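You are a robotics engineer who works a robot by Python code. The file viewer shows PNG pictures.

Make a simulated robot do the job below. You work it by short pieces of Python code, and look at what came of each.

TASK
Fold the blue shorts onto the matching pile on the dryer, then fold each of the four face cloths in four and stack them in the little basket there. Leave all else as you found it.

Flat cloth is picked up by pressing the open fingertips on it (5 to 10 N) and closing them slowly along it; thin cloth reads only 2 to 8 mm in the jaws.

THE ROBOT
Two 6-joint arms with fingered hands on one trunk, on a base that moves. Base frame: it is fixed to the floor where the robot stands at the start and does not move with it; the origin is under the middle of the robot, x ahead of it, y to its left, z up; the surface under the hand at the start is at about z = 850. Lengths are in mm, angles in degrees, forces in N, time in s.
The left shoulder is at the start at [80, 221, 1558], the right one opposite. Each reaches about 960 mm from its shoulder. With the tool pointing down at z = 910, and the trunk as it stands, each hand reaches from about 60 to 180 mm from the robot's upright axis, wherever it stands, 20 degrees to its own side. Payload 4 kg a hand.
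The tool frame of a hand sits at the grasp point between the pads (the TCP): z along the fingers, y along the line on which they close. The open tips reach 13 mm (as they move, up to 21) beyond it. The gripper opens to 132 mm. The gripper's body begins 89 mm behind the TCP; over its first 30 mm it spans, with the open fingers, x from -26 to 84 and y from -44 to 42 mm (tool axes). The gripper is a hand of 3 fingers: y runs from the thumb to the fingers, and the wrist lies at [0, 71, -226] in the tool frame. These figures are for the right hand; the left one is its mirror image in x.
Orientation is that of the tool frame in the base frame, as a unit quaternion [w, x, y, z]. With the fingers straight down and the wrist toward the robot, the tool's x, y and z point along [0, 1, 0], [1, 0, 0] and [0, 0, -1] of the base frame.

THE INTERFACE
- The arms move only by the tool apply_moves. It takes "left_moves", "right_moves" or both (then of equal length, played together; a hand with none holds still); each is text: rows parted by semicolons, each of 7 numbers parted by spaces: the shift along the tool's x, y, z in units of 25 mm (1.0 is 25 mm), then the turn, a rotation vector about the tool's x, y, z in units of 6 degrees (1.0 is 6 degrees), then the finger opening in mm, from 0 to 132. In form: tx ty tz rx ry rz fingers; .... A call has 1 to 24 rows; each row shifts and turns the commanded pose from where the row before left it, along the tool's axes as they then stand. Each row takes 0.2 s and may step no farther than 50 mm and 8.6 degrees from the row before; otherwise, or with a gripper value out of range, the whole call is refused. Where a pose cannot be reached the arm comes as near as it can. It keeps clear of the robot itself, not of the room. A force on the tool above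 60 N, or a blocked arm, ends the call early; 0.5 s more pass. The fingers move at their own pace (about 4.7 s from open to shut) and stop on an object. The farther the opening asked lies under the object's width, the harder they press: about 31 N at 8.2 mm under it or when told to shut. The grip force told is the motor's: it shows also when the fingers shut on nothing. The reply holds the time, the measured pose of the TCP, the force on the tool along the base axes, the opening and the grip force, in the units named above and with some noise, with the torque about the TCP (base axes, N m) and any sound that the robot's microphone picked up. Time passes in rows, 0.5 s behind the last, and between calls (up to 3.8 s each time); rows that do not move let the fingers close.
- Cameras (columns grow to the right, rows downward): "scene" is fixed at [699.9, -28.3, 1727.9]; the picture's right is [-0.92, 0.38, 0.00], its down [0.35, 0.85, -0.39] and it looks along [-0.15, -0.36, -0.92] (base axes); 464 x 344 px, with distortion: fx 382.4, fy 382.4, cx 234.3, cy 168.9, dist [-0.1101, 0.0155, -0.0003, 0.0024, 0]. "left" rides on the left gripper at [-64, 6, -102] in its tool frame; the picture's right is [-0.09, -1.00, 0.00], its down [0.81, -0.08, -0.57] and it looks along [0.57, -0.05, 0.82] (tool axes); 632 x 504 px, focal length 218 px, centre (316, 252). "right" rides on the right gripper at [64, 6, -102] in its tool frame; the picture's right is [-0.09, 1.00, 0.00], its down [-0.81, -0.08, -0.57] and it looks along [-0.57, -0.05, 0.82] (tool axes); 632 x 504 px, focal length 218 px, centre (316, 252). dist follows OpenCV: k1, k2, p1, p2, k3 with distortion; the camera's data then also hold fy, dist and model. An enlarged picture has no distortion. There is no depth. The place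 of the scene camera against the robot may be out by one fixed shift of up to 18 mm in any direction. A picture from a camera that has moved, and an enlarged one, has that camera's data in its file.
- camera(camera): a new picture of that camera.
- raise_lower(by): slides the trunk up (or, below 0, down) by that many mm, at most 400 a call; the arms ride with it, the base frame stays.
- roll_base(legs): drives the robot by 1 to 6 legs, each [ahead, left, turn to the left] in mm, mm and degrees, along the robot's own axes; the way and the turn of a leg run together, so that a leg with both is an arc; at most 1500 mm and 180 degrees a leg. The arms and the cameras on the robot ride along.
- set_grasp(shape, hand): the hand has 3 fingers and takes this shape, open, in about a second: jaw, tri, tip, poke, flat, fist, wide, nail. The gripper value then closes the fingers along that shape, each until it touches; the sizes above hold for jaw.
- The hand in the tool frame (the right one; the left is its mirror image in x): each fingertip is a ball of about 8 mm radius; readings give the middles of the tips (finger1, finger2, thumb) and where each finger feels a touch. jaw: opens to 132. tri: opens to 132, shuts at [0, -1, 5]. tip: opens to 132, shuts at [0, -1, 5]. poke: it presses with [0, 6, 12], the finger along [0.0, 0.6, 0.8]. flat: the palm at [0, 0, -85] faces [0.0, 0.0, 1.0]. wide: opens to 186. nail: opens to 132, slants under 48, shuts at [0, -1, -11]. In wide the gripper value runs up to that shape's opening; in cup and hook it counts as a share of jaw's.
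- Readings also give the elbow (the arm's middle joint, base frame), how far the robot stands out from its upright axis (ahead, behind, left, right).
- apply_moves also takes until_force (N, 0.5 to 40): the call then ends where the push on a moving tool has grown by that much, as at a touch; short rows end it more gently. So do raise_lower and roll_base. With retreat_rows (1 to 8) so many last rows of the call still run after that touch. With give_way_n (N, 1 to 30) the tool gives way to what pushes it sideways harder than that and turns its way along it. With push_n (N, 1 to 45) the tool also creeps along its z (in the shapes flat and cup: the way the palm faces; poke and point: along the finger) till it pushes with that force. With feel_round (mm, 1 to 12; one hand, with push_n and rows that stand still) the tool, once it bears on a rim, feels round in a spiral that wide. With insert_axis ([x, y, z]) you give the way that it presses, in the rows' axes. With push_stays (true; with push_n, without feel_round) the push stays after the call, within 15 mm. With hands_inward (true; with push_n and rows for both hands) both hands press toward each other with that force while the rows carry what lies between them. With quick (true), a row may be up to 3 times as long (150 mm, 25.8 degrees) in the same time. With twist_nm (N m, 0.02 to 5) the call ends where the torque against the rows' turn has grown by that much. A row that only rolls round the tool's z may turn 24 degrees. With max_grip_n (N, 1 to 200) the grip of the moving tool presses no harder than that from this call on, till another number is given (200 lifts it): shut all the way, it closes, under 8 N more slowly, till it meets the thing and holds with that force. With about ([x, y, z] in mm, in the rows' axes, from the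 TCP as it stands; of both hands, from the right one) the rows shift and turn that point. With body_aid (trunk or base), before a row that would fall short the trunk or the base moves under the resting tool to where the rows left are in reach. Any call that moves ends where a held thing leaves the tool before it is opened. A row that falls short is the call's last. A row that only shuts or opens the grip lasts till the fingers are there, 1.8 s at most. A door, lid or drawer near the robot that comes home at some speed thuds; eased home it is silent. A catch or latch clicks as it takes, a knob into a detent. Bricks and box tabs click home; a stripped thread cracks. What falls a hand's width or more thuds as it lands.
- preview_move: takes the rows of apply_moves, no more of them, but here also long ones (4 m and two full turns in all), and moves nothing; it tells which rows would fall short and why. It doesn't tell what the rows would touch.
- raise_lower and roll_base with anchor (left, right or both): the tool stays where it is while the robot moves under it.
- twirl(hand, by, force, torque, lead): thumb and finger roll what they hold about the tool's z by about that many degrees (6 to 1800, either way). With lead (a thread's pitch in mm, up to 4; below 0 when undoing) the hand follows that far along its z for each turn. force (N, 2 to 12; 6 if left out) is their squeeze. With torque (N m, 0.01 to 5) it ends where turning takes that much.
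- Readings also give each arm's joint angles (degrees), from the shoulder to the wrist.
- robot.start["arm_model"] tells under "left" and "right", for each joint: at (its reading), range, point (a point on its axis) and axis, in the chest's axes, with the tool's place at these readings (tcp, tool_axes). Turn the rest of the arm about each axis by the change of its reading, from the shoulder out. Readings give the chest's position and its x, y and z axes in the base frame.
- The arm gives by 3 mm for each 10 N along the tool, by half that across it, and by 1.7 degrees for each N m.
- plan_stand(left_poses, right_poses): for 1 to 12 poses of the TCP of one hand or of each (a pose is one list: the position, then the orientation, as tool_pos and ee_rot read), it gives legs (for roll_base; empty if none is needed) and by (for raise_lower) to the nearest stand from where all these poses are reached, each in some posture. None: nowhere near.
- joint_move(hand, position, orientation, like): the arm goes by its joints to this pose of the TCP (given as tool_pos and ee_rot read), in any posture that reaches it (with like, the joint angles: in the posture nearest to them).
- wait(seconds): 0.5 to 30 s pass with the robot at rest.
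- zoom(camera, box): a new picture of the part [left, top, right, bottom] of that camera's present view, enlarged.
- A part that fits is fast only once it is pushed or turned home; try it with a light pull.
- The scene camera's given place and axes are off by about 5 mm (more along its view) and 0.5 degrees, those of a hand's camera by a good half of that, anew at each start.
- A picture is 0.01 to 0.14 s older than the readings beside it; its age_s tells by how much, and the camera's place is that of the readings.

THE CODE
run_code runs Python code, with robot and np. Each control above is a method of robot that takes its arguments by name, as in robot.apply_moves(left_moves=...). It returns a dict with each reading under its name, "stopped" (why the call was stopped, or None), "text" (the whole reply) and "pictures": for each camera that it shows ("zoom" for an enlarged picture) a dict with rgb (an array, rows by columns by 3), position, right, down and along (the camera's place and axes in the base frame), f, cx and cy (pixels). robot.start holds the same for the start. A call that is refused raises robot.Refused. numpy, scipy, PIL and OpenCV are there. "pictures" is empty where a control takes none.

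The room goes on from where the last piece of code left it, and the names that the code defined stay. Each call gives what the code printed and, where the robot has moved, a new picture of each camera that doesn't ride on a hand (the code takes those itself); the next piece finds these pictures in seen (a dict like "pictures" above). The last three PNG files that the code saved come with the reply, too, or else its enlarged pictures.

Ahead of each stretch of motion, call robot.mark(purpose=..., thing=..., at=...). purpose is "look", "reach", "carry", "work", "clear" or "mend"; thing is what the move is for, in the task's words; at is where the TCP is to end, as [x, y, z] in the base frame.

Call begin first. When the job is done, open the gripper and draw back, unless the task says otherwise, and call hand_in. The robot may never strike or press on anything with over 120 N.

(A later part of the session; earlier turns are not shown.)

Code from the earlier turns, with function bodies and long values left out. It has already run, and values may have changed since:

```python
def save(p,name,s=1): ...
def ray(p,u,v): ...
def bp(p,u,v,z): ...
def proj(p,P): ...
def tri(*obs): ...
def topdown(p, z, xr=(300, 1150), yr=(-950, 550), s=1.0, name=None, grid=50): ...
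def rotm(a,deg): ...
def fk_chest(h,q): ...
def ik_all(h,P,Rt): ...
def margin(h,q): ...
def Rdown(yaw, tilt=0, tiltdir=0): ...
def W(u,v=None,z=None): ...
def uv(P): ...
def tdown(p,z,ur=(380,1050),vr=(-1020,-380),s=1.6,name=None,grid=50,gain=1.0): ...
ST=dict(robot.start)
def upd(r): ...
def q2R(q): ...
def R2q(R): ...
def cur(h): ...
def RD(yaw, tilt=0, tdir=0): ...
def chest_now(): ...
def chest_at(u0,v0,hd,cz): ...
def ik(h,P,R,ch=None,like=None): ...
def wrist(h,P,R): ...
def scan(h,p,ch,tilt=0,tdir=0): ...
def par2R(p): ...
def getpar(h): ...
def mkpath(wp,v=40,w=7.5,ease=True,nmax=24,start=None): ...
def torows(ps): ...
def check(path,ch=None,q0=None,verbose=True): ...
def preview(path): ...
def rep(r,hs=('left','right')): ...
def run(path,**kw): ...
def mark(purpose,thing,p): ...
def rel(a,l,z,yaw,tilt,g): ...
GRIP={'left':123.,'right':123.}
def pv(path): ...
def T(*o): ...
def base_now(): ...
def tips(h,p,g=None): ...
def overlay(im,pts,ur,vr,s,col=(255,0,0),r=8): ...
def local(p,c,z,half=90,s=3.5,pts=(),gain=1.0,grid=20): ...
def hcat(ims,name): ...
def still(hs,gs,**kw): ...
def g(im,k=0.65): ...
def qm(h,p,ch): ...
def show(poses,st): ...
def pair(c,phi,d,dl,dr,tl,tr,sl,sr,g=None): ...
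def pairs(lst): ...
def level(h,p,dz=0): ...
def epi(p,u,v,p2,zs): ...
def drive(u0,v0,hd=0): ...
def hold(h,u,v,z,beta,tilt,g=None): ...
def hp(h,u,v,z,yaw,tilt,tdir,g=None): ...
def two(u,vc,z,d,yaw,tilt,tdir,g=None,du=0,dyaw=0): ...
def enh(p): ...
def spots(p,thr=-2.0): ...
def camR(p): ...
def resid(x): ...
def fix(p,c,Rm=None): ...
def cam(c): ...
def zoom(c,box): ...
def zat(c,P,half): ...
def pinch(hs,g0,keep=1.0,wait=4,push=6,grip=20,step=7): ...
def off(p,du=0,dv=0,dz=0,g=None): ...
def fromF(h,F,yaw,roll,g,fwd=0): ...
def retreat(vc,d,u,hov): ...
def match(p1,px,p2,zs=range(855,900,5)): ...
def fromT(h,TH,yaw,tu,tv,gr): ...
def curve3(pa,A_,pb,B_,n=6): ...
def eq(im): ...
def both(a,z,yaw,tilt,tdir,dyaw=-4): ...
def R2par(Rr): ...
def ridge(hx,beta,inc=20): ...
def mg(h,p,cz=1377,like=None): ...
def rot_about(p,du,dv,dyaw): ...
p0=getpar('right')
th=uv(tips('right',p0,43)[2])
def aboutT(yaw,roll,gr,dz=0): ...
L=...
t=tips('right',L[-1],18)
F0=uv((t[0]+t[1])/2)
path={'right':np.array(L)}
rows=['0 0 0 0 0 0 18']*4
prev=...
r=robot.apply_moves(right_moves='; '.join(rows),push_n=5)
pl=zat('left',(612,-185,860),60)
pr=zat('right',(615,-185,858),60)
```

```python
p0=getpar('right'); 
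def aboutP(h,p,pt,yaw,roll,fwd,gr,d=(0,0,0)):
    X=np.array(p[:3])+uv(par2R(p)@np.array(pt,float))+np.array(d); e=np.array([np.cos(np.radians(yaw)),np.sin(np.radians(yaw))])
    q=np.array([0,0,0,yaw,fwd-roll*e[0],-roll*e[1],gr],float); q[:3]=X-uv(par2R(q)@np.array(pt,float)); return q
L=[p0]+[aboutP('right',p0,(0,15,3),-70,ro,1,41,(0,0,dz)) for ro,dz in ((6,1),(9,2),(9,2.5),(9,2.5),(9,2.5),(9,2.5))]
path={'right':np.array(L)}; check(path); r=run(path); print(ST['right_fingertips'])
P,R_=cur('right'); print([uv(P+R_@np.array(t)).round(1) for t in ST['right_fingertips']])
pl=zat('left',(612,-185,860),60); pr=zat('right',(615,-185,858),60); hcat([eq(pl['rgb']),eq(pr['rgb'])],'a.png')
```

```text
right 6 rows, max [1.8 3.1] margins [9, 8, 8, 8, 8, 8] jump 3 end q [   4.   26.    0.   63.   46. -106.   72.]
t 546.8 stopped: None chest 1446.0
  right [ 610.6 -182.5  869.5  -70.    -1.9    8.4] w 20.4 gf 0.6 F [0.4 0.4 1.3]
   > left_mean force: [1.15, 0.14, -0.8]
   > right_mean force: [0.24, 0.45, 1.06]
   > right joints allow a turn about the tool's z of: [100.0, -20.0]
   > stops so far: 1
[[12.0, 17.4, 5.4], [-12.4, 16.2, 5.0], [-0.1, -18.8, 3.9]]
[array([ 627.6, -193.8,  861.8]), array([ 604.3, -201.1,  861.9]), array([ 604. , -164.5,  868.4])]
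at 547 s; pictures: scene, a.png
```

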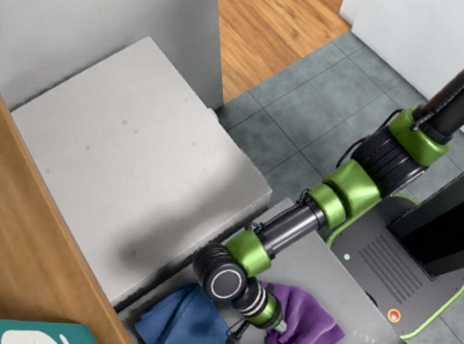

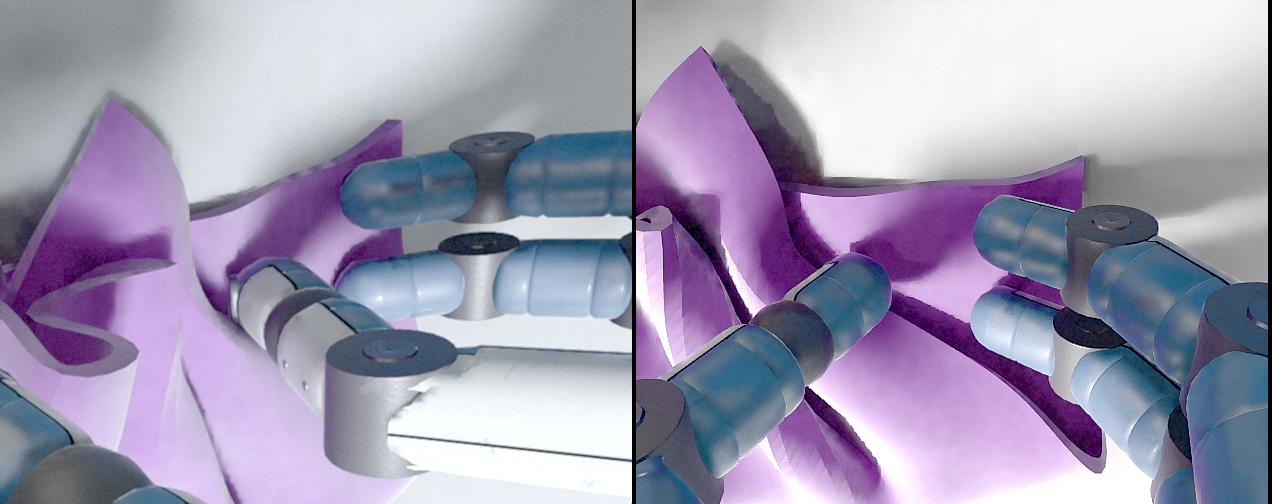

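```python
print(r['text'])
r=still(('right',),[46,46,46]); print(ST['right_fingertips']); print(r['text'])
pl=zat('left',(612,-185,860),60); pr=zat('right',(615,-185,858),60); hcat([eq(pl['rgb']),eq(pr['rgb'])],'a.png')
```

```text
clock: 546.8
left_tool_pos: [589.8, 110.9, 935.8]
left_ee_rot: [0.137, -0.125, 0.972, -0.143]
left_ft_force: [1.0, 0.1, -0.5]
left_mean force: [1.15, 0.14, -0.8]
left_moment: [-0.02, 0.08, -0.02]
left_grip_width: 23.0
left_finger_force: 0.0
left_shape: jaw
left_fingertips: [[-11.5, 20.3, 5.9], [11.3, 21.3, 6.5], [-0.4, -20.8, 3.9]]
left_joint angles: [-10.9, 10.0, 0.0, 92.9, 54.5, -77.7, 97.6]
left_elbow: [163.0, 220.0, 1083.0]
right_tool_pos: [636.0, -40.5, 869.5]
right_ee_rot: [-0.074, 0.956, 0.283, -0.012]
right_ft_force: [0.3, 0.5, 1.3]
right_mean force: [0.24, 0.45, 1.06]
right_moment: [-0.09, 0.03, 0.05]
right_grip_width: 20.4
right_finger_force: 0.6
right_shape: jaw
right_fingertips: [[12.0, 17.4, 5.4], [-12.4, 16.2, 5.0], [-0.1, -18.8, 3.9]]
right_joint angles: [3.7, 24.9, 0.0, 65.1, 46.1, -106.8, 72.8]
right_elbow: [348.0, -184.0, 1122.0]
right joints allow a turn about the tool's z of: [100.0, -20.0]
trunk travel left (down, up): [-699.0, 141.0]
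robot x, y, heading: [29.0, -12.9, 13.0]
stands out: [680.0, 290.0, 300.0, 320.0]
chest position: [35.3, -16.5, 1446.0]
chest axes: [[0.975, 0.222, -0.0027], [-0.222, 0.9751, 0.0003], [0.0027, 0.0003, 1.0]]
stops so far: 1
t 548.7 stopped: None chest 1445.9
  right [ 610.8 -182.8  869.6  -70.    -1.9    8.3] w 35.2 gf 2.2 F [ 0.5 -0.4  2. ]
   > left_mean force: [1.18, 0.14, -0.81]
   > right_mean force: [0.01, 0.52, 2.84]
   > right joints allow a turn about the tool's z of: [100.0, -20.0]
   > stops so far: 1
[[11.4, 24.3, 4.3], [-11.6, 24.7, 3.6], [0.0, -21.3, 2.3]]
clock: 548.7
left_tool_pos: [590.1, 110.7, 935.8]
left_ee_rot: [0.136, -0.124, 0.972, -0.143]
left_ft_force: [0.9, 0.3, -0.9]
left_mean force: [1.18, 0.14, -0.81]
left_moment: [-0.08, 0.05, -0.03]
left_grip_width: 23.0
left_finger_force: 0.1
left_shape: jaw
left_fingertips: [[-11.5, 20.3, 5.9], [11.3, 21.3, 6.5], [-0.4, -20.8, 3.9]]
left_joint angles: [-10.9, 10.1, 0.0, 92.9, 54.5, -77.7, 97.6]
left_elbow: [163.0, 220.0, 1083.0]
right_tool_pos: [636.3, -40.7, 869.6]
right_ee_rot: [-0.073, 0.956, 0.283, -0.012]
right_ft_force: [0.6, -0.3, 2.0]
right_mean force: [0.01, 0.52, 2.84]
right_moment: [-0.1, -0.01, 0.04]
right_grip_width: 35.2
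right_finger_force: 2.2
right_shape: jaw
right_fingertips: [[11.4, 24.3, 4.3], [-11.6, 24.7, 3.6], [0.0, -21.3, 2.3]]
right_joint angles: [3.6, 24.9, 0.0, 65.2, 46.0, -106.8, 72.9]
right_elbow: [348.0, -184.0, 1122.0]
right joints allow a turn about the tool's z of: [100.0, -20.0]
trunk travel left (down, up): [-699.0, 141.0]
robot x, y, heading: [29.0, -12.9, 13.0]
stands out: [680.0, 290.0, 300.0, 320.0]
chest position: [35.4, -16.7, 1445.9]
chest axes: [[0.9751, 0.2219, -0.0027], [-0.2219, 0.9751, 0.0004], [0.0028, 0.0003, 1.0]]
stops so far: 1
at 549 s; pictures: scene, a.png
```

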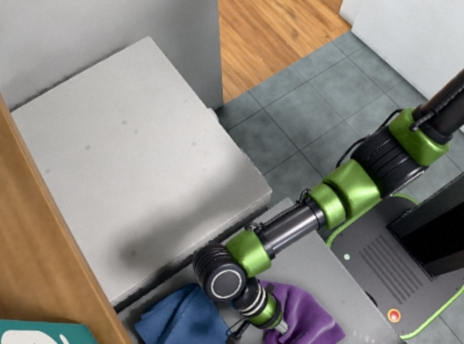

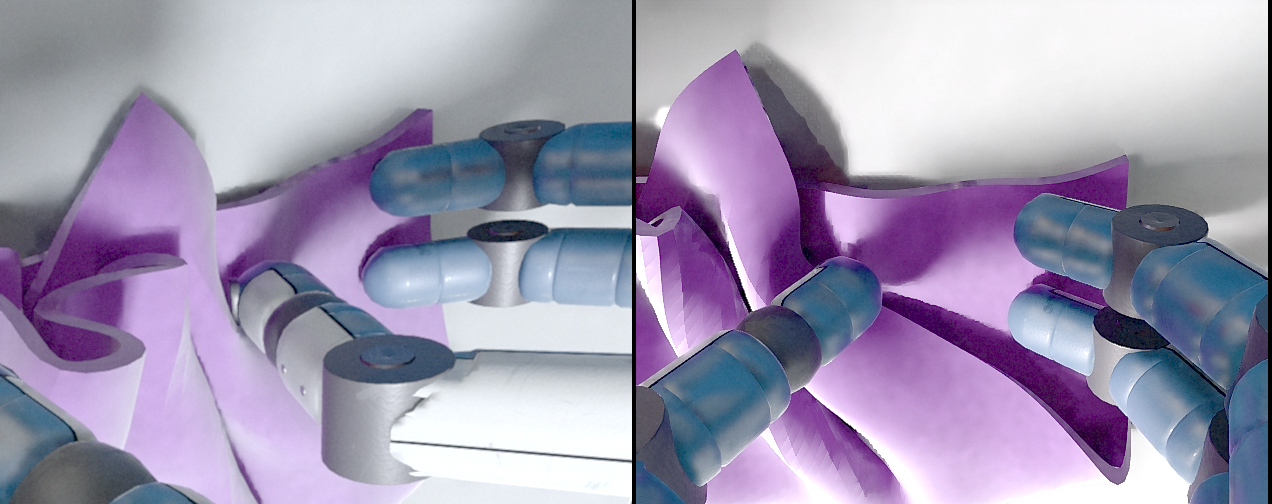

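```python
p0=getpar('right')
L=[p0]+[aboutP('right',p0,(0,24.5,4),-70,ro,1,36,(0,0,dz)) for ro,dz in ((4,0.3),(-1,0.5))]
L[0][6]=36
rows=torows(np.array(L))[0]+['0 0 0 0 0 0 36']*2; prev=32
for x in (25,18,11,4,0):
    rows.append('0 %.4f 0 0 0 0 %.1f'%(-0.3*(prev-x)/2/25,x)); prev=x
rows+=['0 0 0 0 0 0 0']*3
mark('reach','far right corner of the purple face cloth',L[-1])
r=robot.apply_moves(right_moves='; '.join(rows),push_n=6,max_grip_n=20); GRIP['right']=0.; rep(r,('right',)); print(ST['right_fingertips'])
pl=zat('left',(612,-185,862),55); pr=zat('right',(612,-180,862),55); hcat([eq(pl['rgb']),eq(pr['rgb'])],'a.png')
```

```text
t 552.1 stopped: None chest 1446.0
  right [ 608.9 -177.1  864.5  -69.9    1.2   -0.7] w 7.4 gf 19.9 F [-0.1 -1.1  7.2]
   > left_mean force: [1.17, 0.16, -0.89]
   > right_mean force: [0.63, -1.13, 6.75]
   > right joints allow a turn about the tool's z of: [90.0, -20.0]
   > stops so far: 1
[[11.6, 6.1, 3.1], [-12.0, 8.1, 2.9], [0.2, -4.2, 0.2]]
at 552 s; pictures: scene, a.png
```

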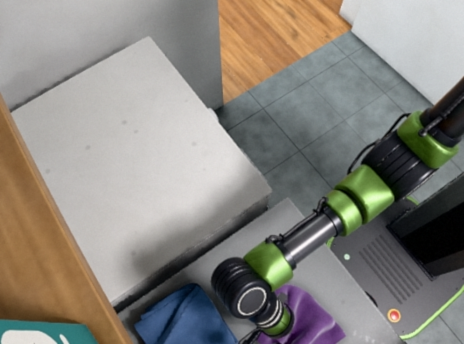

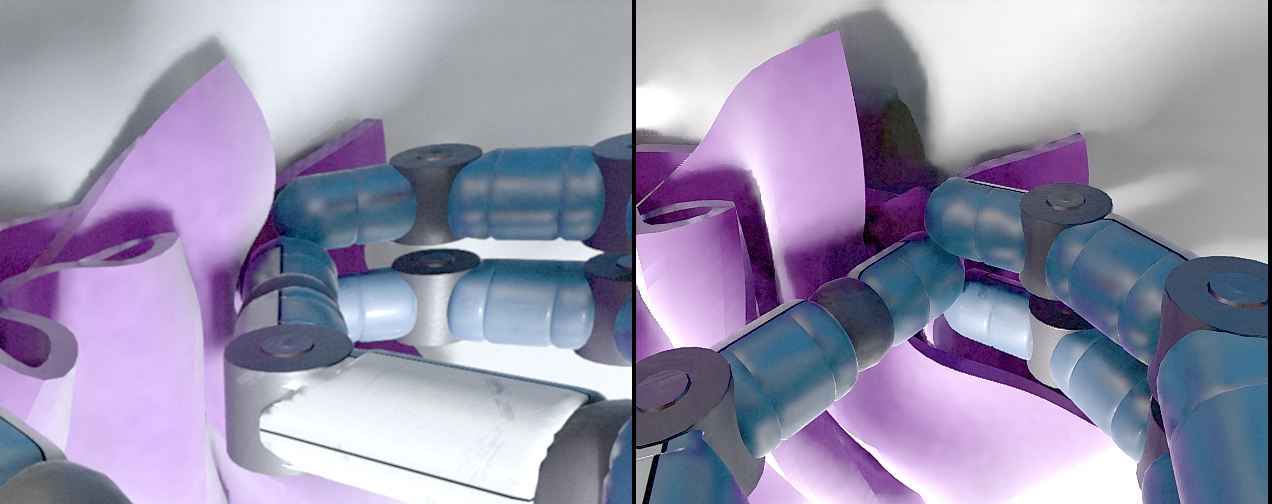

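```python
p0=getpar('right')
L=[p0]+[aboutP('right',p0,(0,7,3),yw,ro,1,0,d) for yw,ro,d in ((-70,6,(0,-2,0.7)),(-71,10,(1,-9,0.8)),(-73,10,(2,-20,0.8)),(-75,10,(3,-32,0.8)),(-77,10,(4,-44,0.8)),(-78,10,(4,-53,0.8)),(-78,10,(4,-56,0.8)),(-78,10,(4,-56,6)))]
L+=[np.array(off(L[-1],0,dv,dz,gr)) for dv,dz,gr in ((0,8,8),(2,18,16),(4,24,24),(5,26,32),(5,26,36),(5,26,36))]
path={'right':np.array(L)}; check(path)
mark('mend','far right corner of the purple face cloth',L[-1]); r=run(path); print(ST['right_fingertips'])
pl=zat('left',(612,-200,862),75); pr=zat('right',(612,-205,860),70); hcat([eq(pl['rgb']),eq(pr['rgb'])],'a.png')
hcat([tdown(pl,856,(540,680),(-290,-110),3.2,grid=20,gain=1.8),tdown(pr,856,(540,680),(-290,-110),3.2,grid=20,gain=1.8)],'b.png')
```

```text
right 14 rows, max [12.   6.8] margins [9, 9, 9, 9, 10, 10, 10, 9, 8, 7, 6, 6, 6, 6] jump 6 end q [  10.   25.    0.   69.   49. -108.   78.]
t 556.2 stopped: None chest 1446.0
  right [ 613.7 -227.9  895.8  -78.1   -1.1    9.8] w 35.6 gf 0.1 F [ 0.2 -0.   0.3]
   > left_mean force: [1.11, 0.14, -0.9]
   > right_mean force: [0.35, 0.04, 0.14]
   > right joints allow a turn about the tool's z of: [90.0, -10.0]
   > stops so far: 1
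[[12.4, 26.0, 4.9], [-12.9, 25.8, 5.4], [0.3, -27.2, 4.4]]
at 556 s; pictures: scene, a.png, b.png
```

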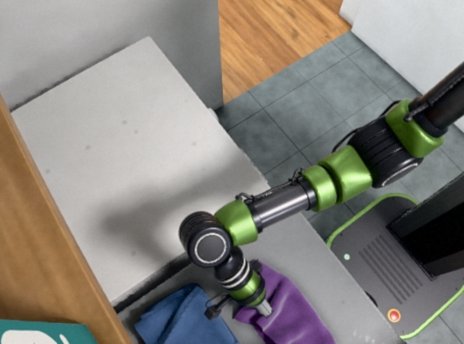

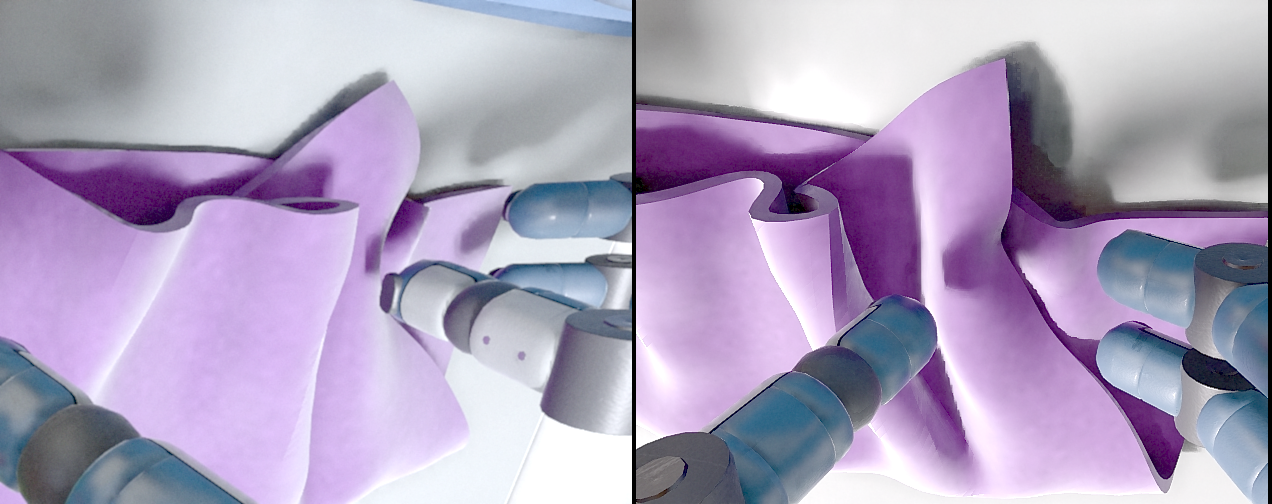

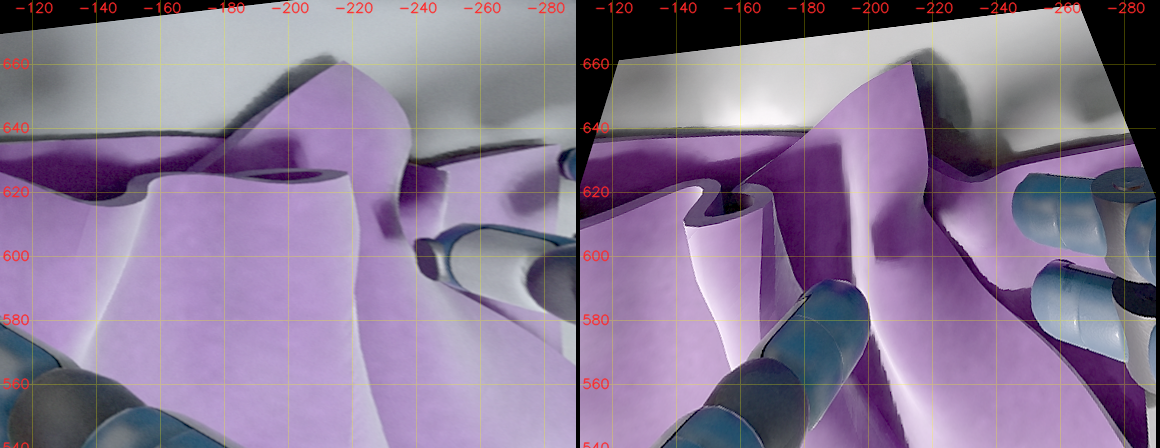

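```python
pr2=zat('right',(612,-255,858),55); pl2=zat('left',(610,-255,860),55); ps2=zat('scene',(610,-255,860),60)
hcat([eq(pl2['rgb']),eq(pr2['rgb'])],'a.png'); hcat([eq(ps2['rgb']),tdown(pr2,855,(560,660),(-310,-200),4.4,grid=10,gain=1.8)],'b.png')
print('upper corner',T((pl,393,80),(pr,1004-636,59)))
print('upper edge'); _=curve3(pl,[(415,120),(418,160),(400,205),(383,250),(385,300),(420,345)],pr,[(1010-636,120),(1012-636,190),(1002-636,240),(1025-636,290),(1060-636,345),(1100-636,385)],6)
```

```text
upper corner (array([ 661. , -213.6,  858.9]), [0.2, 0.2])
upper edge
(array([ 650.5, -217.4,  866.4]), [0.2, 0.2])
(array([ 637.9, -219.8,  869. ]), [0.1, 0.1])
(array([ 625.2, -219.4,  868.3]), [0.0, 0.0])
(array([ 611.3, -224.3,  865. ]), [0.1, 0.1])
(array([ 596.5, -235. ,  864.2]), [0.1, 0.1])
(array([ 584.6, -250. ,  867.5]), [0.1, 0.1])
at 556 s; pictures: a.png, b.png
```

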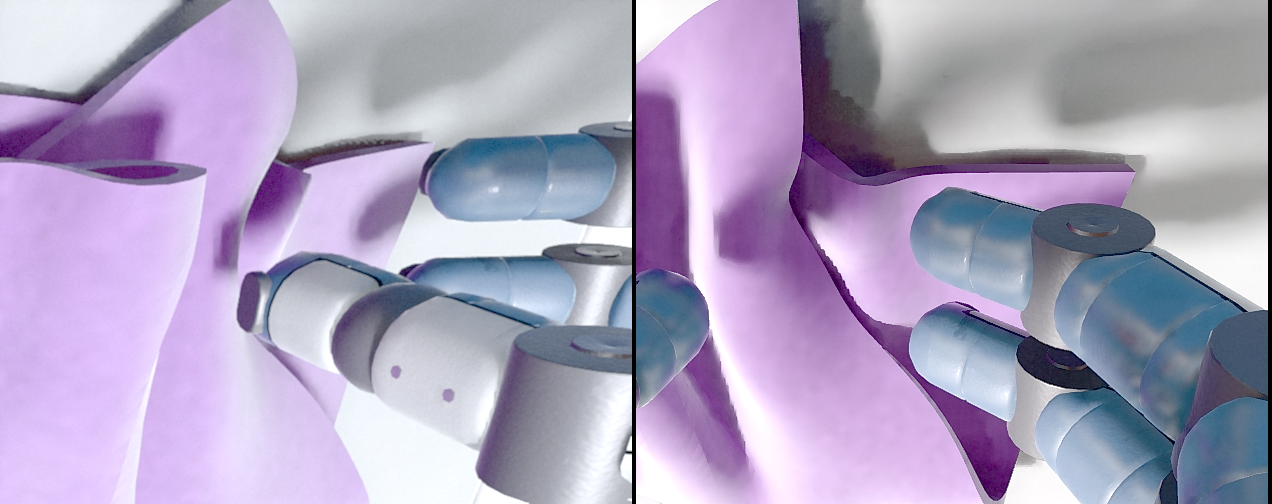

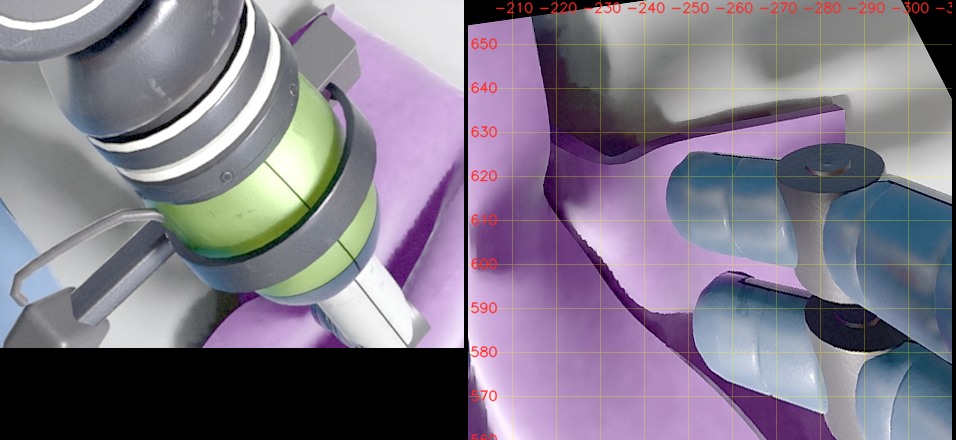

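```python
B=fromF('right',(612,-280.5,865.5),-91,-2,30,0.5); print(B.round(1),[uv(t).round() for t in tips('right',B)])
path=mkpath({'right':[off(B,0,-2,16),tuple(B)]},v=14,w=6); check(path)
mark('reach','far right corner of the purple face cloth',B); r=run(path); print(ST['right_fingertips'])
pr=zat('right',(612,-255,860),55); im0=eq(pr['rgb']); pl=zat('left',(612,-250,862),55); hcat([eq(pl['rgb']),im0],'a.png')
```

```text
[ 612.4 -257.3  869.7  -91.     0.5   -2.    30. ] [array([ 624., -281.,  866.]), array([ 600., -280.,  865.]), array([ 613., -235.,  865.])]
right 7 rows, max [10.1  4.8] margins [7, 8, 10, 13, 15, 16, 17] jump 3 end q [  8.  20.   0.  74.  38. -98.  87.]
t 557.9 stopped: None chest 1446.0
  right [ 612.3 -257.1  869.8  -91.2    0.5   -1.9] w 30.4 gf 0.0 F [0.4 0.3 1. ]
   > right joints allow a turn about the tool's z of: [80.0, -30.0]
   > stops so far: 1
[[11.8, 23.2, 5.0], [-11.2, 23.8, 4.7], [0.5, -23.5, 4.0]]
at 558 s; pictures: scene, a.png
```

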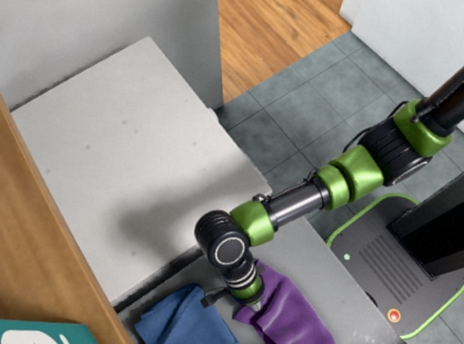

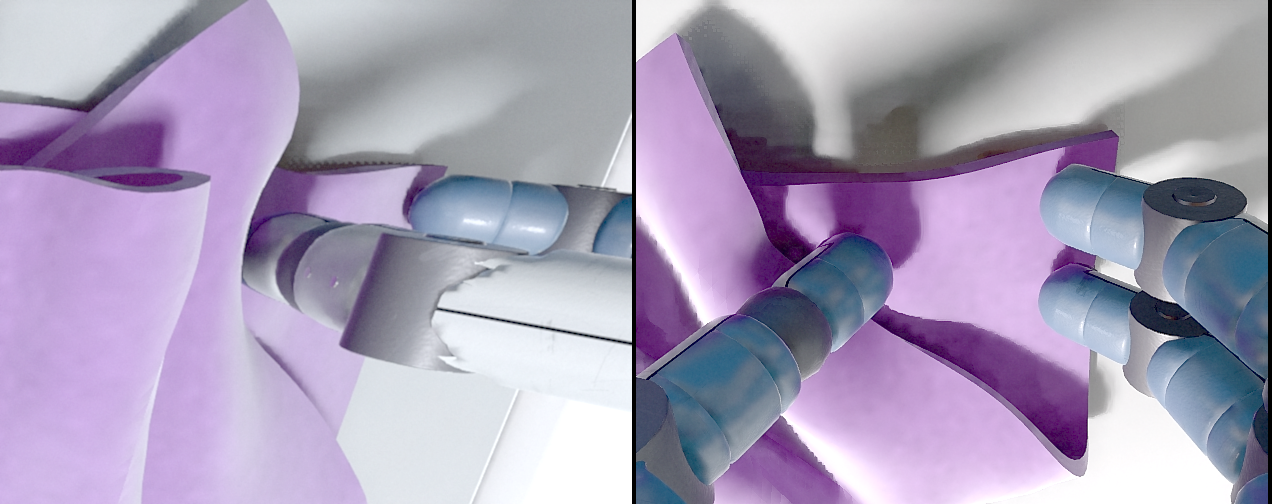

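```python
r=pinch(('right',),30,keep=0.5,wait=4,push=7,grip=20,step=6)
pr=zat('right',(612,-250,862),50); pl=zat('left',(612,-250,862),55); hcat([eq(pl['rgb']),eq(pr['rgb'])],'a.png')
```

```text
t 560.4 stopped: None chest 1446.1
  right [ 612.7 -251.1  863.4  -91.2    0.7   -2. ] w 11.4 gf 20.4 F [-0.6 -1.8  8.4]
   > left_mean force: [1.09, 0.12, -0.9]
   > right_mean force: [-0.28, -1.76, 7.63]
   > right joints allow a turn about the tool's z of: [80.0, -40.0]
   > stops so far: 1
[[[13.4, 9.0, 3.0], [-12.0, 8.5, 2.7], [0.1, -5.9, 0.1]]]
at 560 s; pictures: scene, a.png
```

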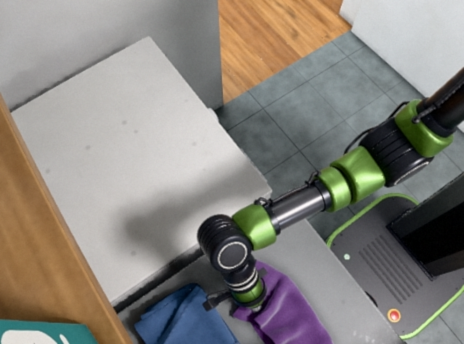

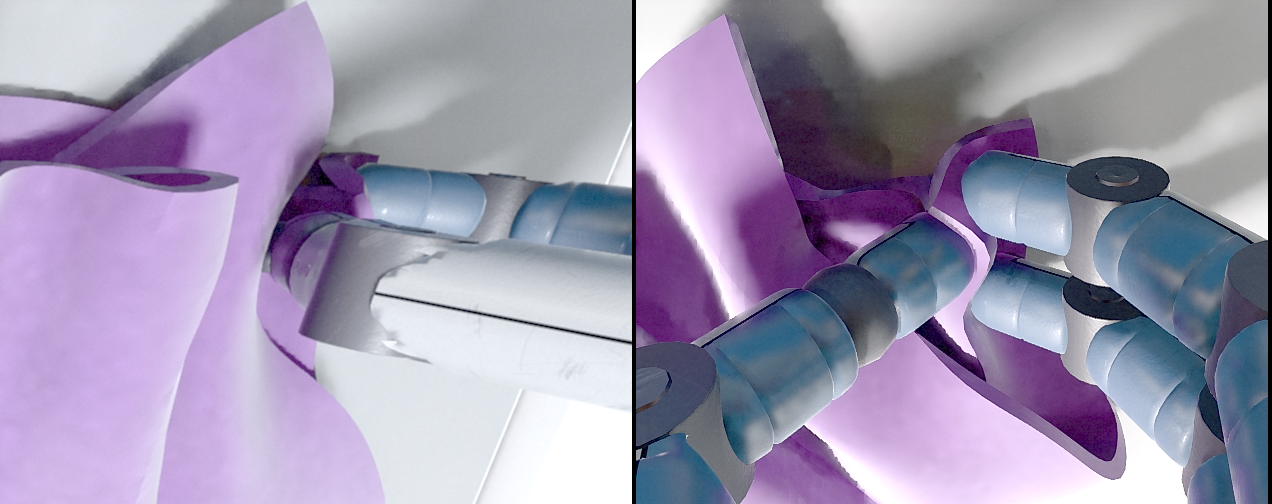

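```python
pl=zat('left',(595,-110,860),80); pr=zat('right',(600,-130,865),90); hcat([eq(pl['rgb']),eq(pr['rgb'])],'a.png')
hcat([tdown(pl,856,(500,680),(-190,-20),3.2,grid=20,gain=1.8)],'b.png'); hcat([g(cam('left')['rgb'],1.5)],'c.png')
```

```text
at 560 s; pictures: a.png, b.png, c.png
```

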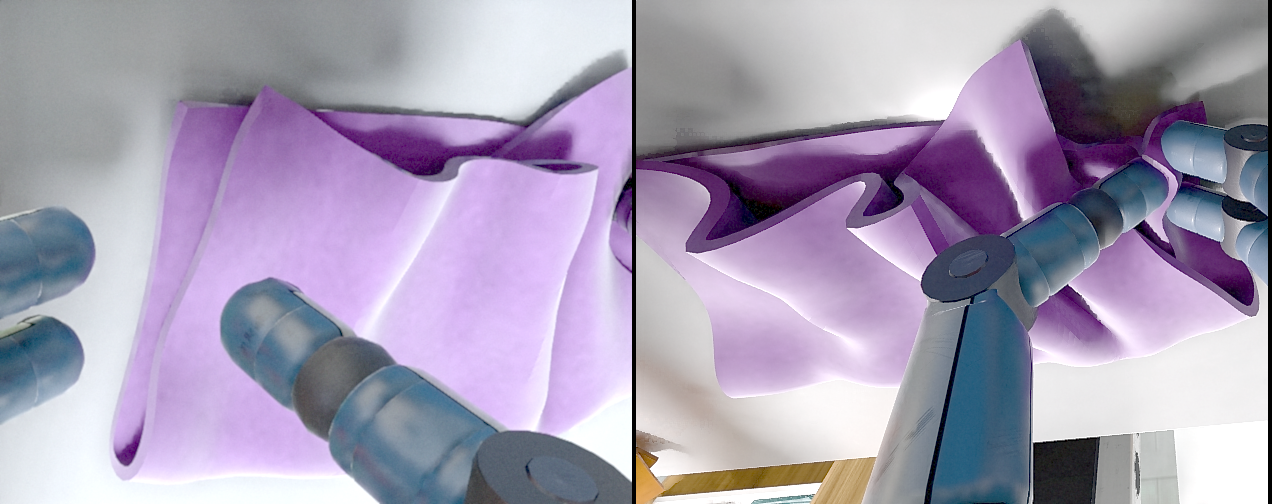

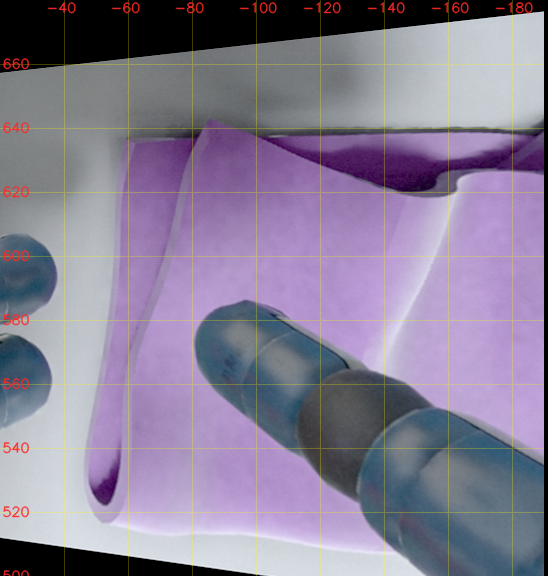

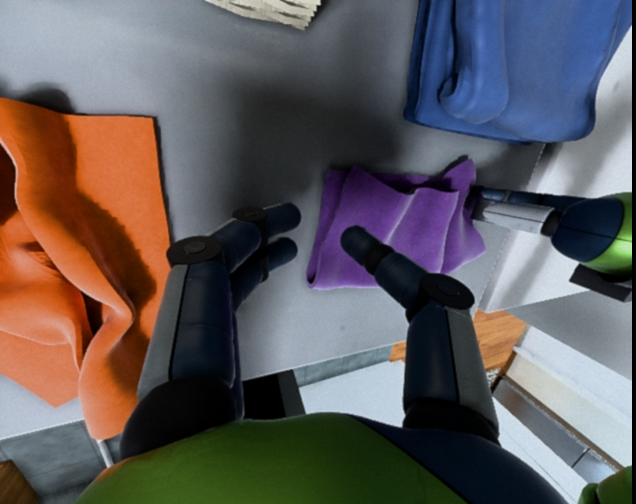

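```python
plA=pl
B=fromT('left',(614,-58,872),87,1,-4,30); print(B.round(1),[uv(t).round() for t in tips('left',B)])
path=mkpath({'left':[(610,-30,900,89,6,-10,30),tuple(B)]},v=16,w=6); check(path)
mark('reach','far left corner of the purple face cloth',off(B,0,-50,-6)); r=run(path)
pl=zat('left',(605,-80,860),55); hcat([eq(plA['rgb']),eq(pl['rgb'])],'a.png'); print(uv(plA['position']),uv(pl['position']))
```

```text
[615.1 -34.8 874.4  87.    1.   -4.   30. ] [array([604., -12., 868.]), array([628., -13., 868.]), array([614., -58., 872.])]
left 7 rows, max [12.4  3.8] margins [37, 36, 34, 34, 33, 33, 33] jump 5 end q [-16.  24.   0.  68.  43. -82. 100.]
t 562.4 stopped: None chest 1446.0
  left [615.1 -34.9 874.8  87.3   1.   -4.2] w 30.4 gf 0.1 F [-0.1 -0.5  0.5]
   > left joints allow a turn about the tool's z of: [90.0, -60.0]
   > stops so far: 1
[ 638.55883126   19.76166142 1045.70711401] [680.06549781 -21.72552325 981.08139304]
at 562 s; pictures: scene, a.png
```

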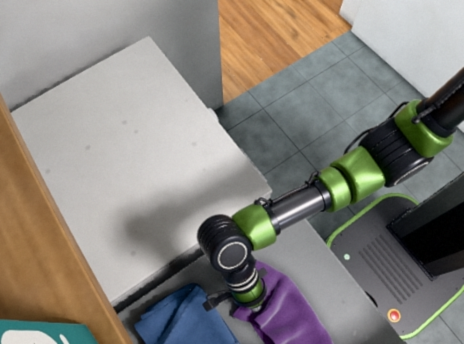

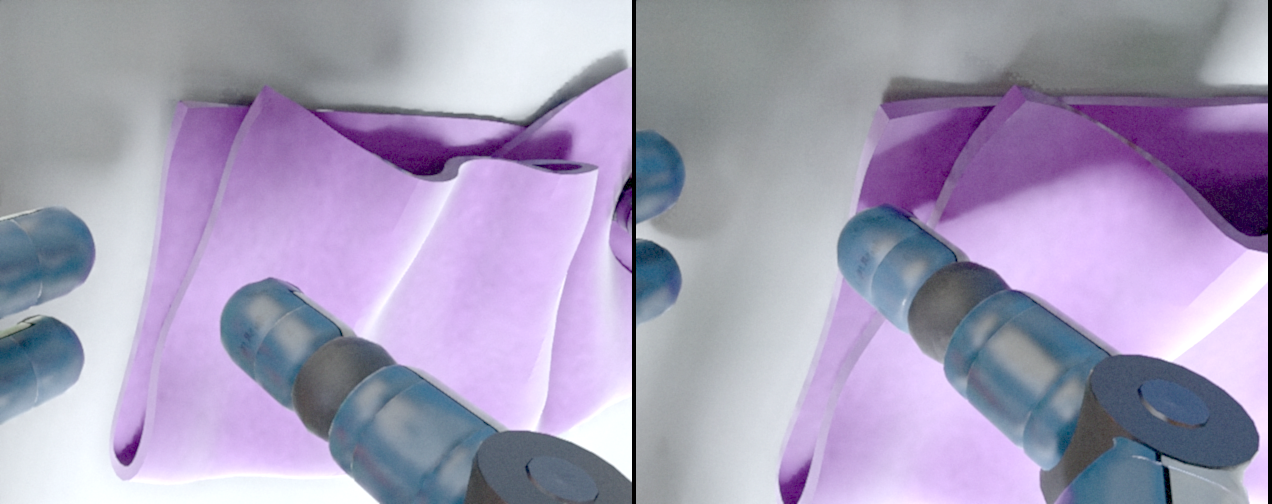

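```python
print('lower L',T((plA,181,100),(pl,882-636,104)),'upper L',T((plA,265,86),(pl,1017-636,86)))
print('upper side'); _=curve3(pl,[(1017-636,86),(975-636,135),(950-636,180),(930-636,225)],plA,[(265,86),(240,130),(222,170),(205,225),(185,275),(165,330)],4)
print('lower side'); _=curve3(pl,[(882-636,104),(866-636,165),(858-636,200)],plA,[(181,100),(168,160),(160,220),(150,290)],3)
```

```text
lower L (array([637.1, -59.4, 857.1]), [0.1, 0.1]) upper L (array([642.5, -83. , 861. ]), [0.2, 0.2])
upper side
(array([642.5, -83. , 861. ]), [0.2, 0.2])
(array([633.2, -79.6, 858.3]), [0.0, 0.0])
(array([627.6, -71.8, 868.1]), [0.0, 0.0])
(array([627.7, -61.4, 887.5]), [0.0, 0.0])
lower side
(array([637.1, -59.4, 857.1]), [0.1, 0.1])
(array([627. , -58.5, 856.2]), [0.0, 0.0])
(array([614.7, -58.5, 853.5]), [0.0, 0.0])
at 562 s; pictures: none, as the robot has not moved
```

```python
path=mkpath({'right':[(612,-248,890,-89,6,3,0),(606,-215,980,-75,26,14,0),(598,-150,1080,-62,42,24,0),(590,-110,1150,-58,47,27,0)],
             'left':[(615,-15,895,88,6,-4,32),(612,70,950,89,18,-4,36),(606,140,985,90,24,-6,36),(600,170,1000,90,28,-8,36)]},v=20,w=6); check(path)
if pv(path):
    mark('work','purple face cloth',path['right'][-1]); r=run(path)
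    pl=cam('left'); pr=cam('right'); hcat([g(pl['rgb'],1.5),g(pr['rgb'],1.5)],'a.png')
```

```text
right 19 rows, max [19.3  5.2] margins [17, 16, 15, 14, 13, 12, 12, 11, 11, 11, 12, 12, 13, 13, 13, 13, 13, 13, 13] jump 5 end q [   3.    8.    0.  125.   62. -101.   66.]
left 19 rows, max [19.3  2.9] margins [33, 32, 31, 30, 30, 29, 28, 27, 26, 25, 24, 23, 23, 22, 22, 21, 21, 21, 20] jump 5 end q [ 11.   5.   0. 110.  52. -94.  83.]
preview: every row is in reach
t 567.0 stopped: None chest 1446.0
  right [ 590.  -108.8 1147.1  -57.8   46.8   27.2] w 10.0 gf 20.1 F [-0.4 -0.  -1.1]
  left [600.7 170.2 999.9  90.   27.8  -7.8] w 36.8 gf 0.0 F [ 0.5  0.2 -1.1]
   > left joints allow a turn about the tool's z of: [30.0, -80.0]
   > right joints allow a turn about the tool's z of: [100.0, -20.0]
   > stops so far: 1
at 567 s; pictures: scene, a.png
```

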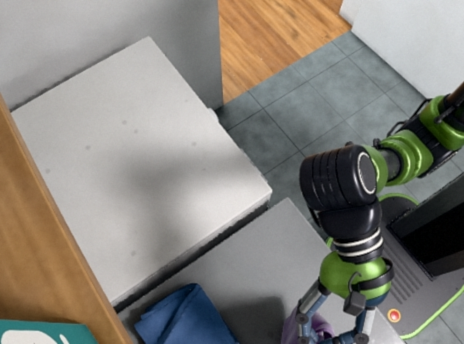

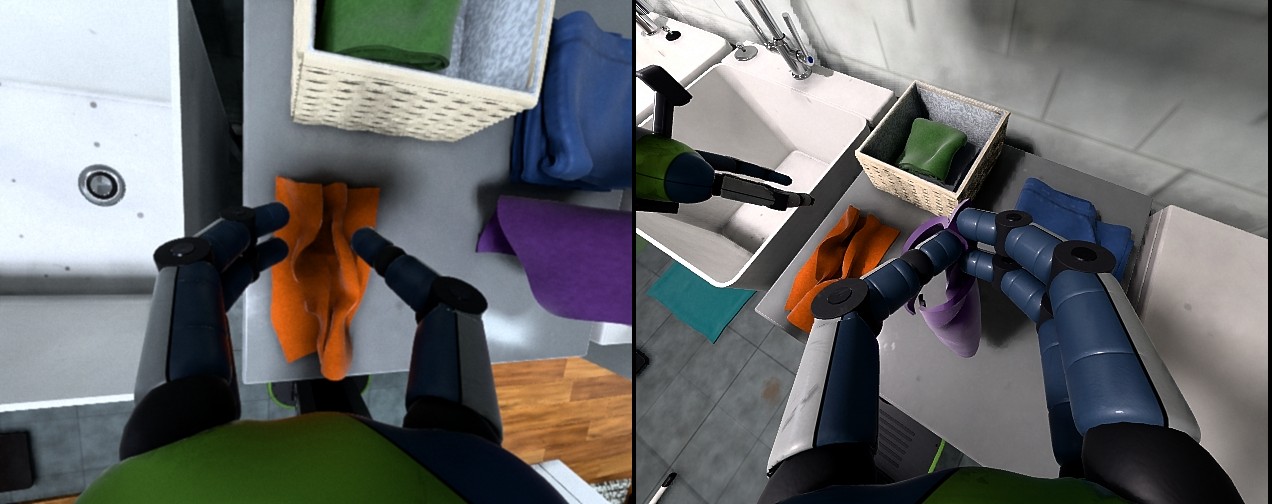

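```python
robot.mark(purpose='carry',thing='purple face cloth',at=[float(round(x)) for x in W((590,-630,1207))])
r=robot.raise_lower(by=62); rep(r)
if not r['stopped']: r=drive(24,-540)
pl=cam('left'); pr=cam('right'); hcat([g(pl['rgb'],1.5),g(pr['rgb'],1.5)],'a.png')
P=getpar('right'); ps=zat('scene',(P[0],P[1],1000),200); hcat([eq(ps['rgb']),eq(zat('right',(P[0],P[1],1000),120)['rgb'])],'b.png')
```

```text
t 568.5 stopped: None chest 1507.8
  left [ 601.1  170.  1061.8   90.    27.8   -7.8] w 36.8 gf 0.1 F [ 1.2 -0.5 -1.6]
  right [ 590.2 -108.6 1208.7  -57.9   46.7   27.2] w 10.0 gf 19.3 F [-0.7  0.1 -1. ]
   > stops so far: 1
t 571.8 stopped: None chest 1507.8
  left [ 597.7 -343.3 1061.8   90.    27.9   -7.8] w 36.8 gf 0.0 F [ 0.8 -1.2 -0.6]
  right [ 587.  -621.9 1209.4  -57.9   46.7   27. ] w 10.0 gf 20.2 F [-0.8  0.2 -0.7]
   > stops so far: 1
base [  24.8 -540.    -0.2]
at 572 s; pictures: scene, a.png, b.png
```

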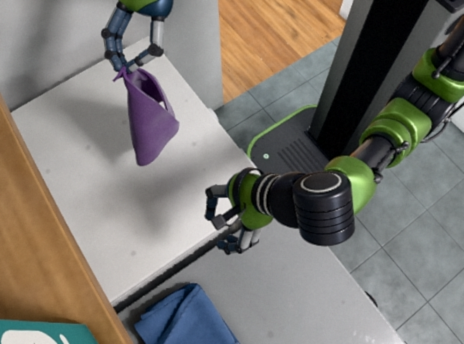

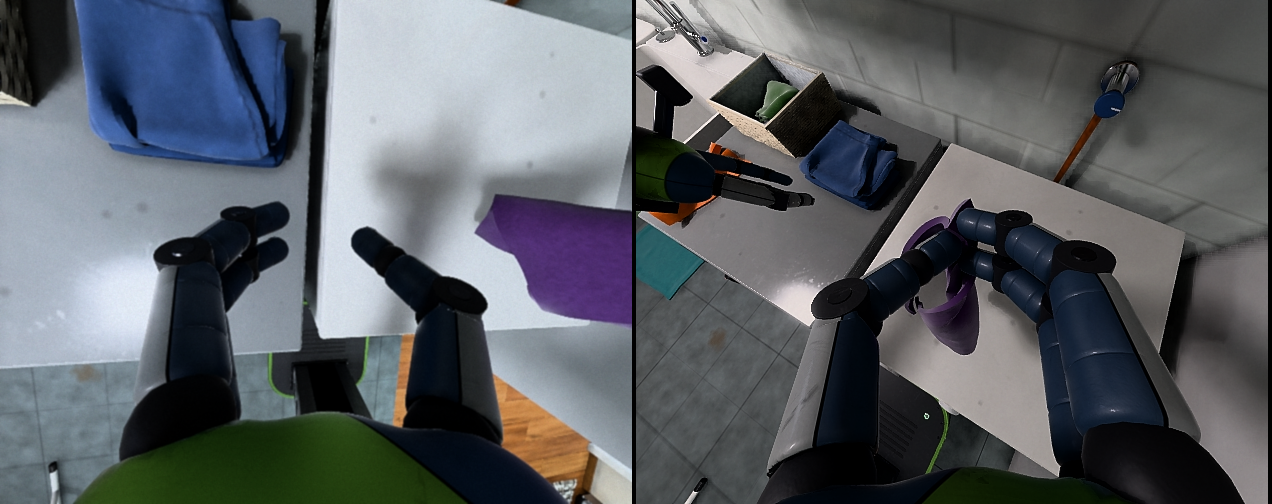

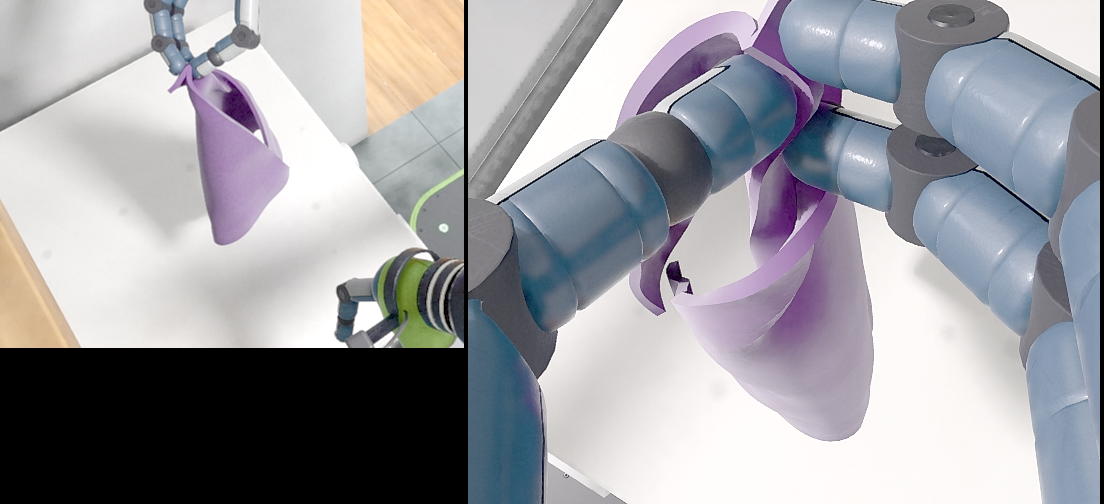

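```python
ps=zat('scene',(555,-590,1010),75); pr=zat('right',(550,-590,1000),55); pl=zoom('left',(460,170,632,340))
hcat([eq(ps['rgb']),eq(pr['rgb'])],'a.png'); hcat([eq(pl['rgb'])],'b.png'); print(uv(pr['position']),uv(pl['position']),uv(ps['position']))
```

```text
[ 551.63601027 -645.44107778 1317.93779225] [ 607.6338314  -320.49668075 1183.99637441] [ 674.46487945 -192.04313539 1715.19764832]
at 576 s; pictures: a.png, b.png
```

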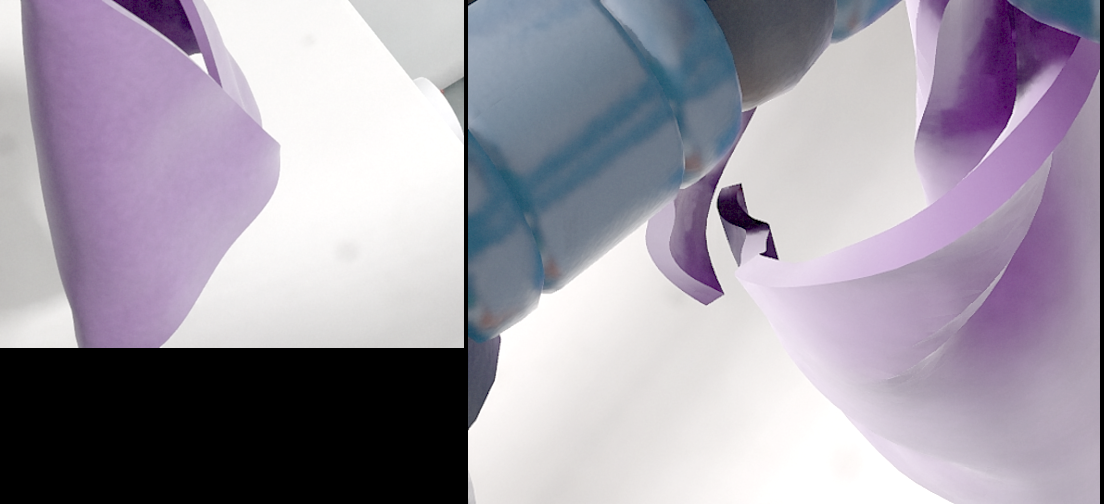

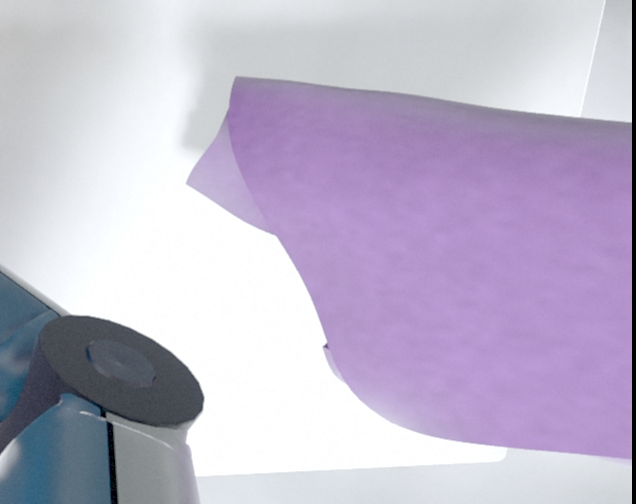

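```python
print('L corner',T((ps,279,147),(pr,715-468,299)))
ps2=zat('scene',(555,-595,1090),130); pr2=zat('right',(552,-595,1060),75)
hcat([eq(ps2['rgb']),eq(pr2['rgb'])],'a.png')
print('L edge near corner'); _=curve3(pr,[(715-468,299),(675-468,268),(653-468,235),(660-468,200)],ps,[(279,147),(220,88),(160,32),(115,0)],4)
print('R edge'); _=curve3(pr,[(750-468,270),(850-468,262),(950-468,205),(1040-468,110)],ps,[(262,125),(255,95),(235,60),(208,10)],4)
```

```text
L corner (array([ 535. , -585.4, 1023.5]), [0.8, 0.8])
L edge near corner
(array([ 536.1, -586.8, 1029.4]), [0.0, 0.0])
(array([ 537.6, -580.4, 1038.1]), [0.0, 0.0])
(array([ 541.2, -576.7, 1052.9]), [0.0, 0.0])
(array([ 548. , -579.6, 1076. ]), [0.0, 0.0])
R edge
(array([ 543.8, -604.6, 1108.1]), [2.4, 2.4])
(array([ 547.5, -614.8, 1097.8]), [8.8, 8.8])
(array([ 554.7, -619.7, 1096.8]), [17.3, 17.3])
(array([ 563.1, -620.1, 1106.8]), [25.8, 25.8])
at 576 s; pictures: a.png
```

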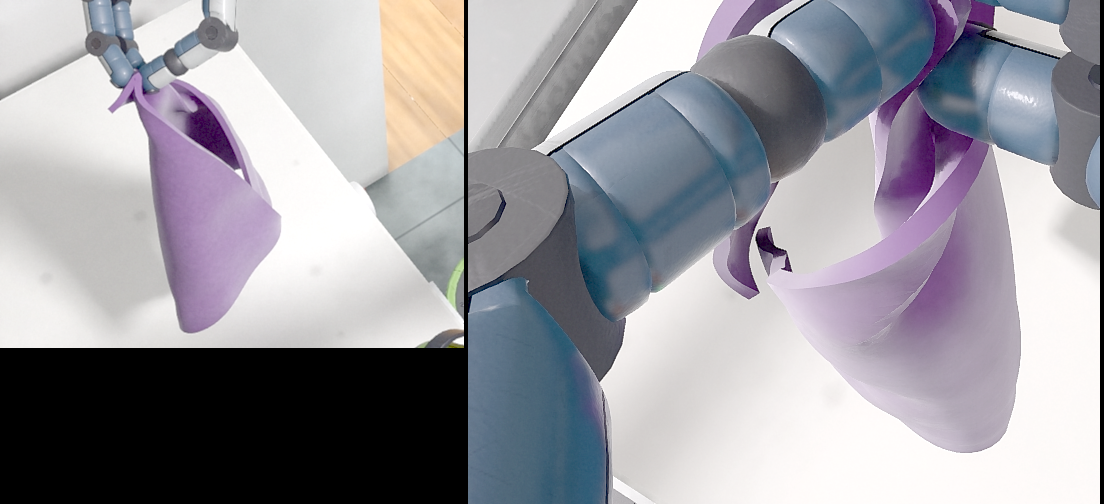

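```python
path=mkpath({'left':[(530,-440,1055,90,52,-4,38),(488,-530,1048,88,72,0,40),(487,-574,1046,86,78,0,40)]},v=22,w=7); check(path)
if pv(path):
    mark('reach','hanging corner of the purple face cloth',(556,-572,1032)); r=run(path)
    pl=zat('left',(548,-582,1030),60); pr=zat('right',(545,-585,1030),50); ps=zat('scene',(548,-585,1030),70)
    hcat([eq(pl['rgb']),eq(pr['rgb'])],'a.png'); hcat([eq(ps['rgb']),g(cam('left')['rgb'],1.5)],'b.png'); print(uv(pl['position']))
```

```text
left 14 rows, max [21.6  4.6] margins [22, 26, 28, 26, 24, 23, 23, 24, 25, 28, 31, 34, 37, 38] jump 20 end q [-48. -20.   0. 109. -35. -13. 131.]
preview: every row is in reach
t 579.8 stopped: None chest 1507.8
  left [ 487.4 -576.2 1046.4   86.3   77.8    0.2] w 39.8 gf 0.0 F [ 1.6  0.1 -3. ]
   > left joints allow a turn about the tool's z of: [340.0, 0.0]
   > stops so far: 1
[ 398.55569685 -572.3293507  1133.81791064]
at 580 s; pictures: scene, a.png, b.png
```

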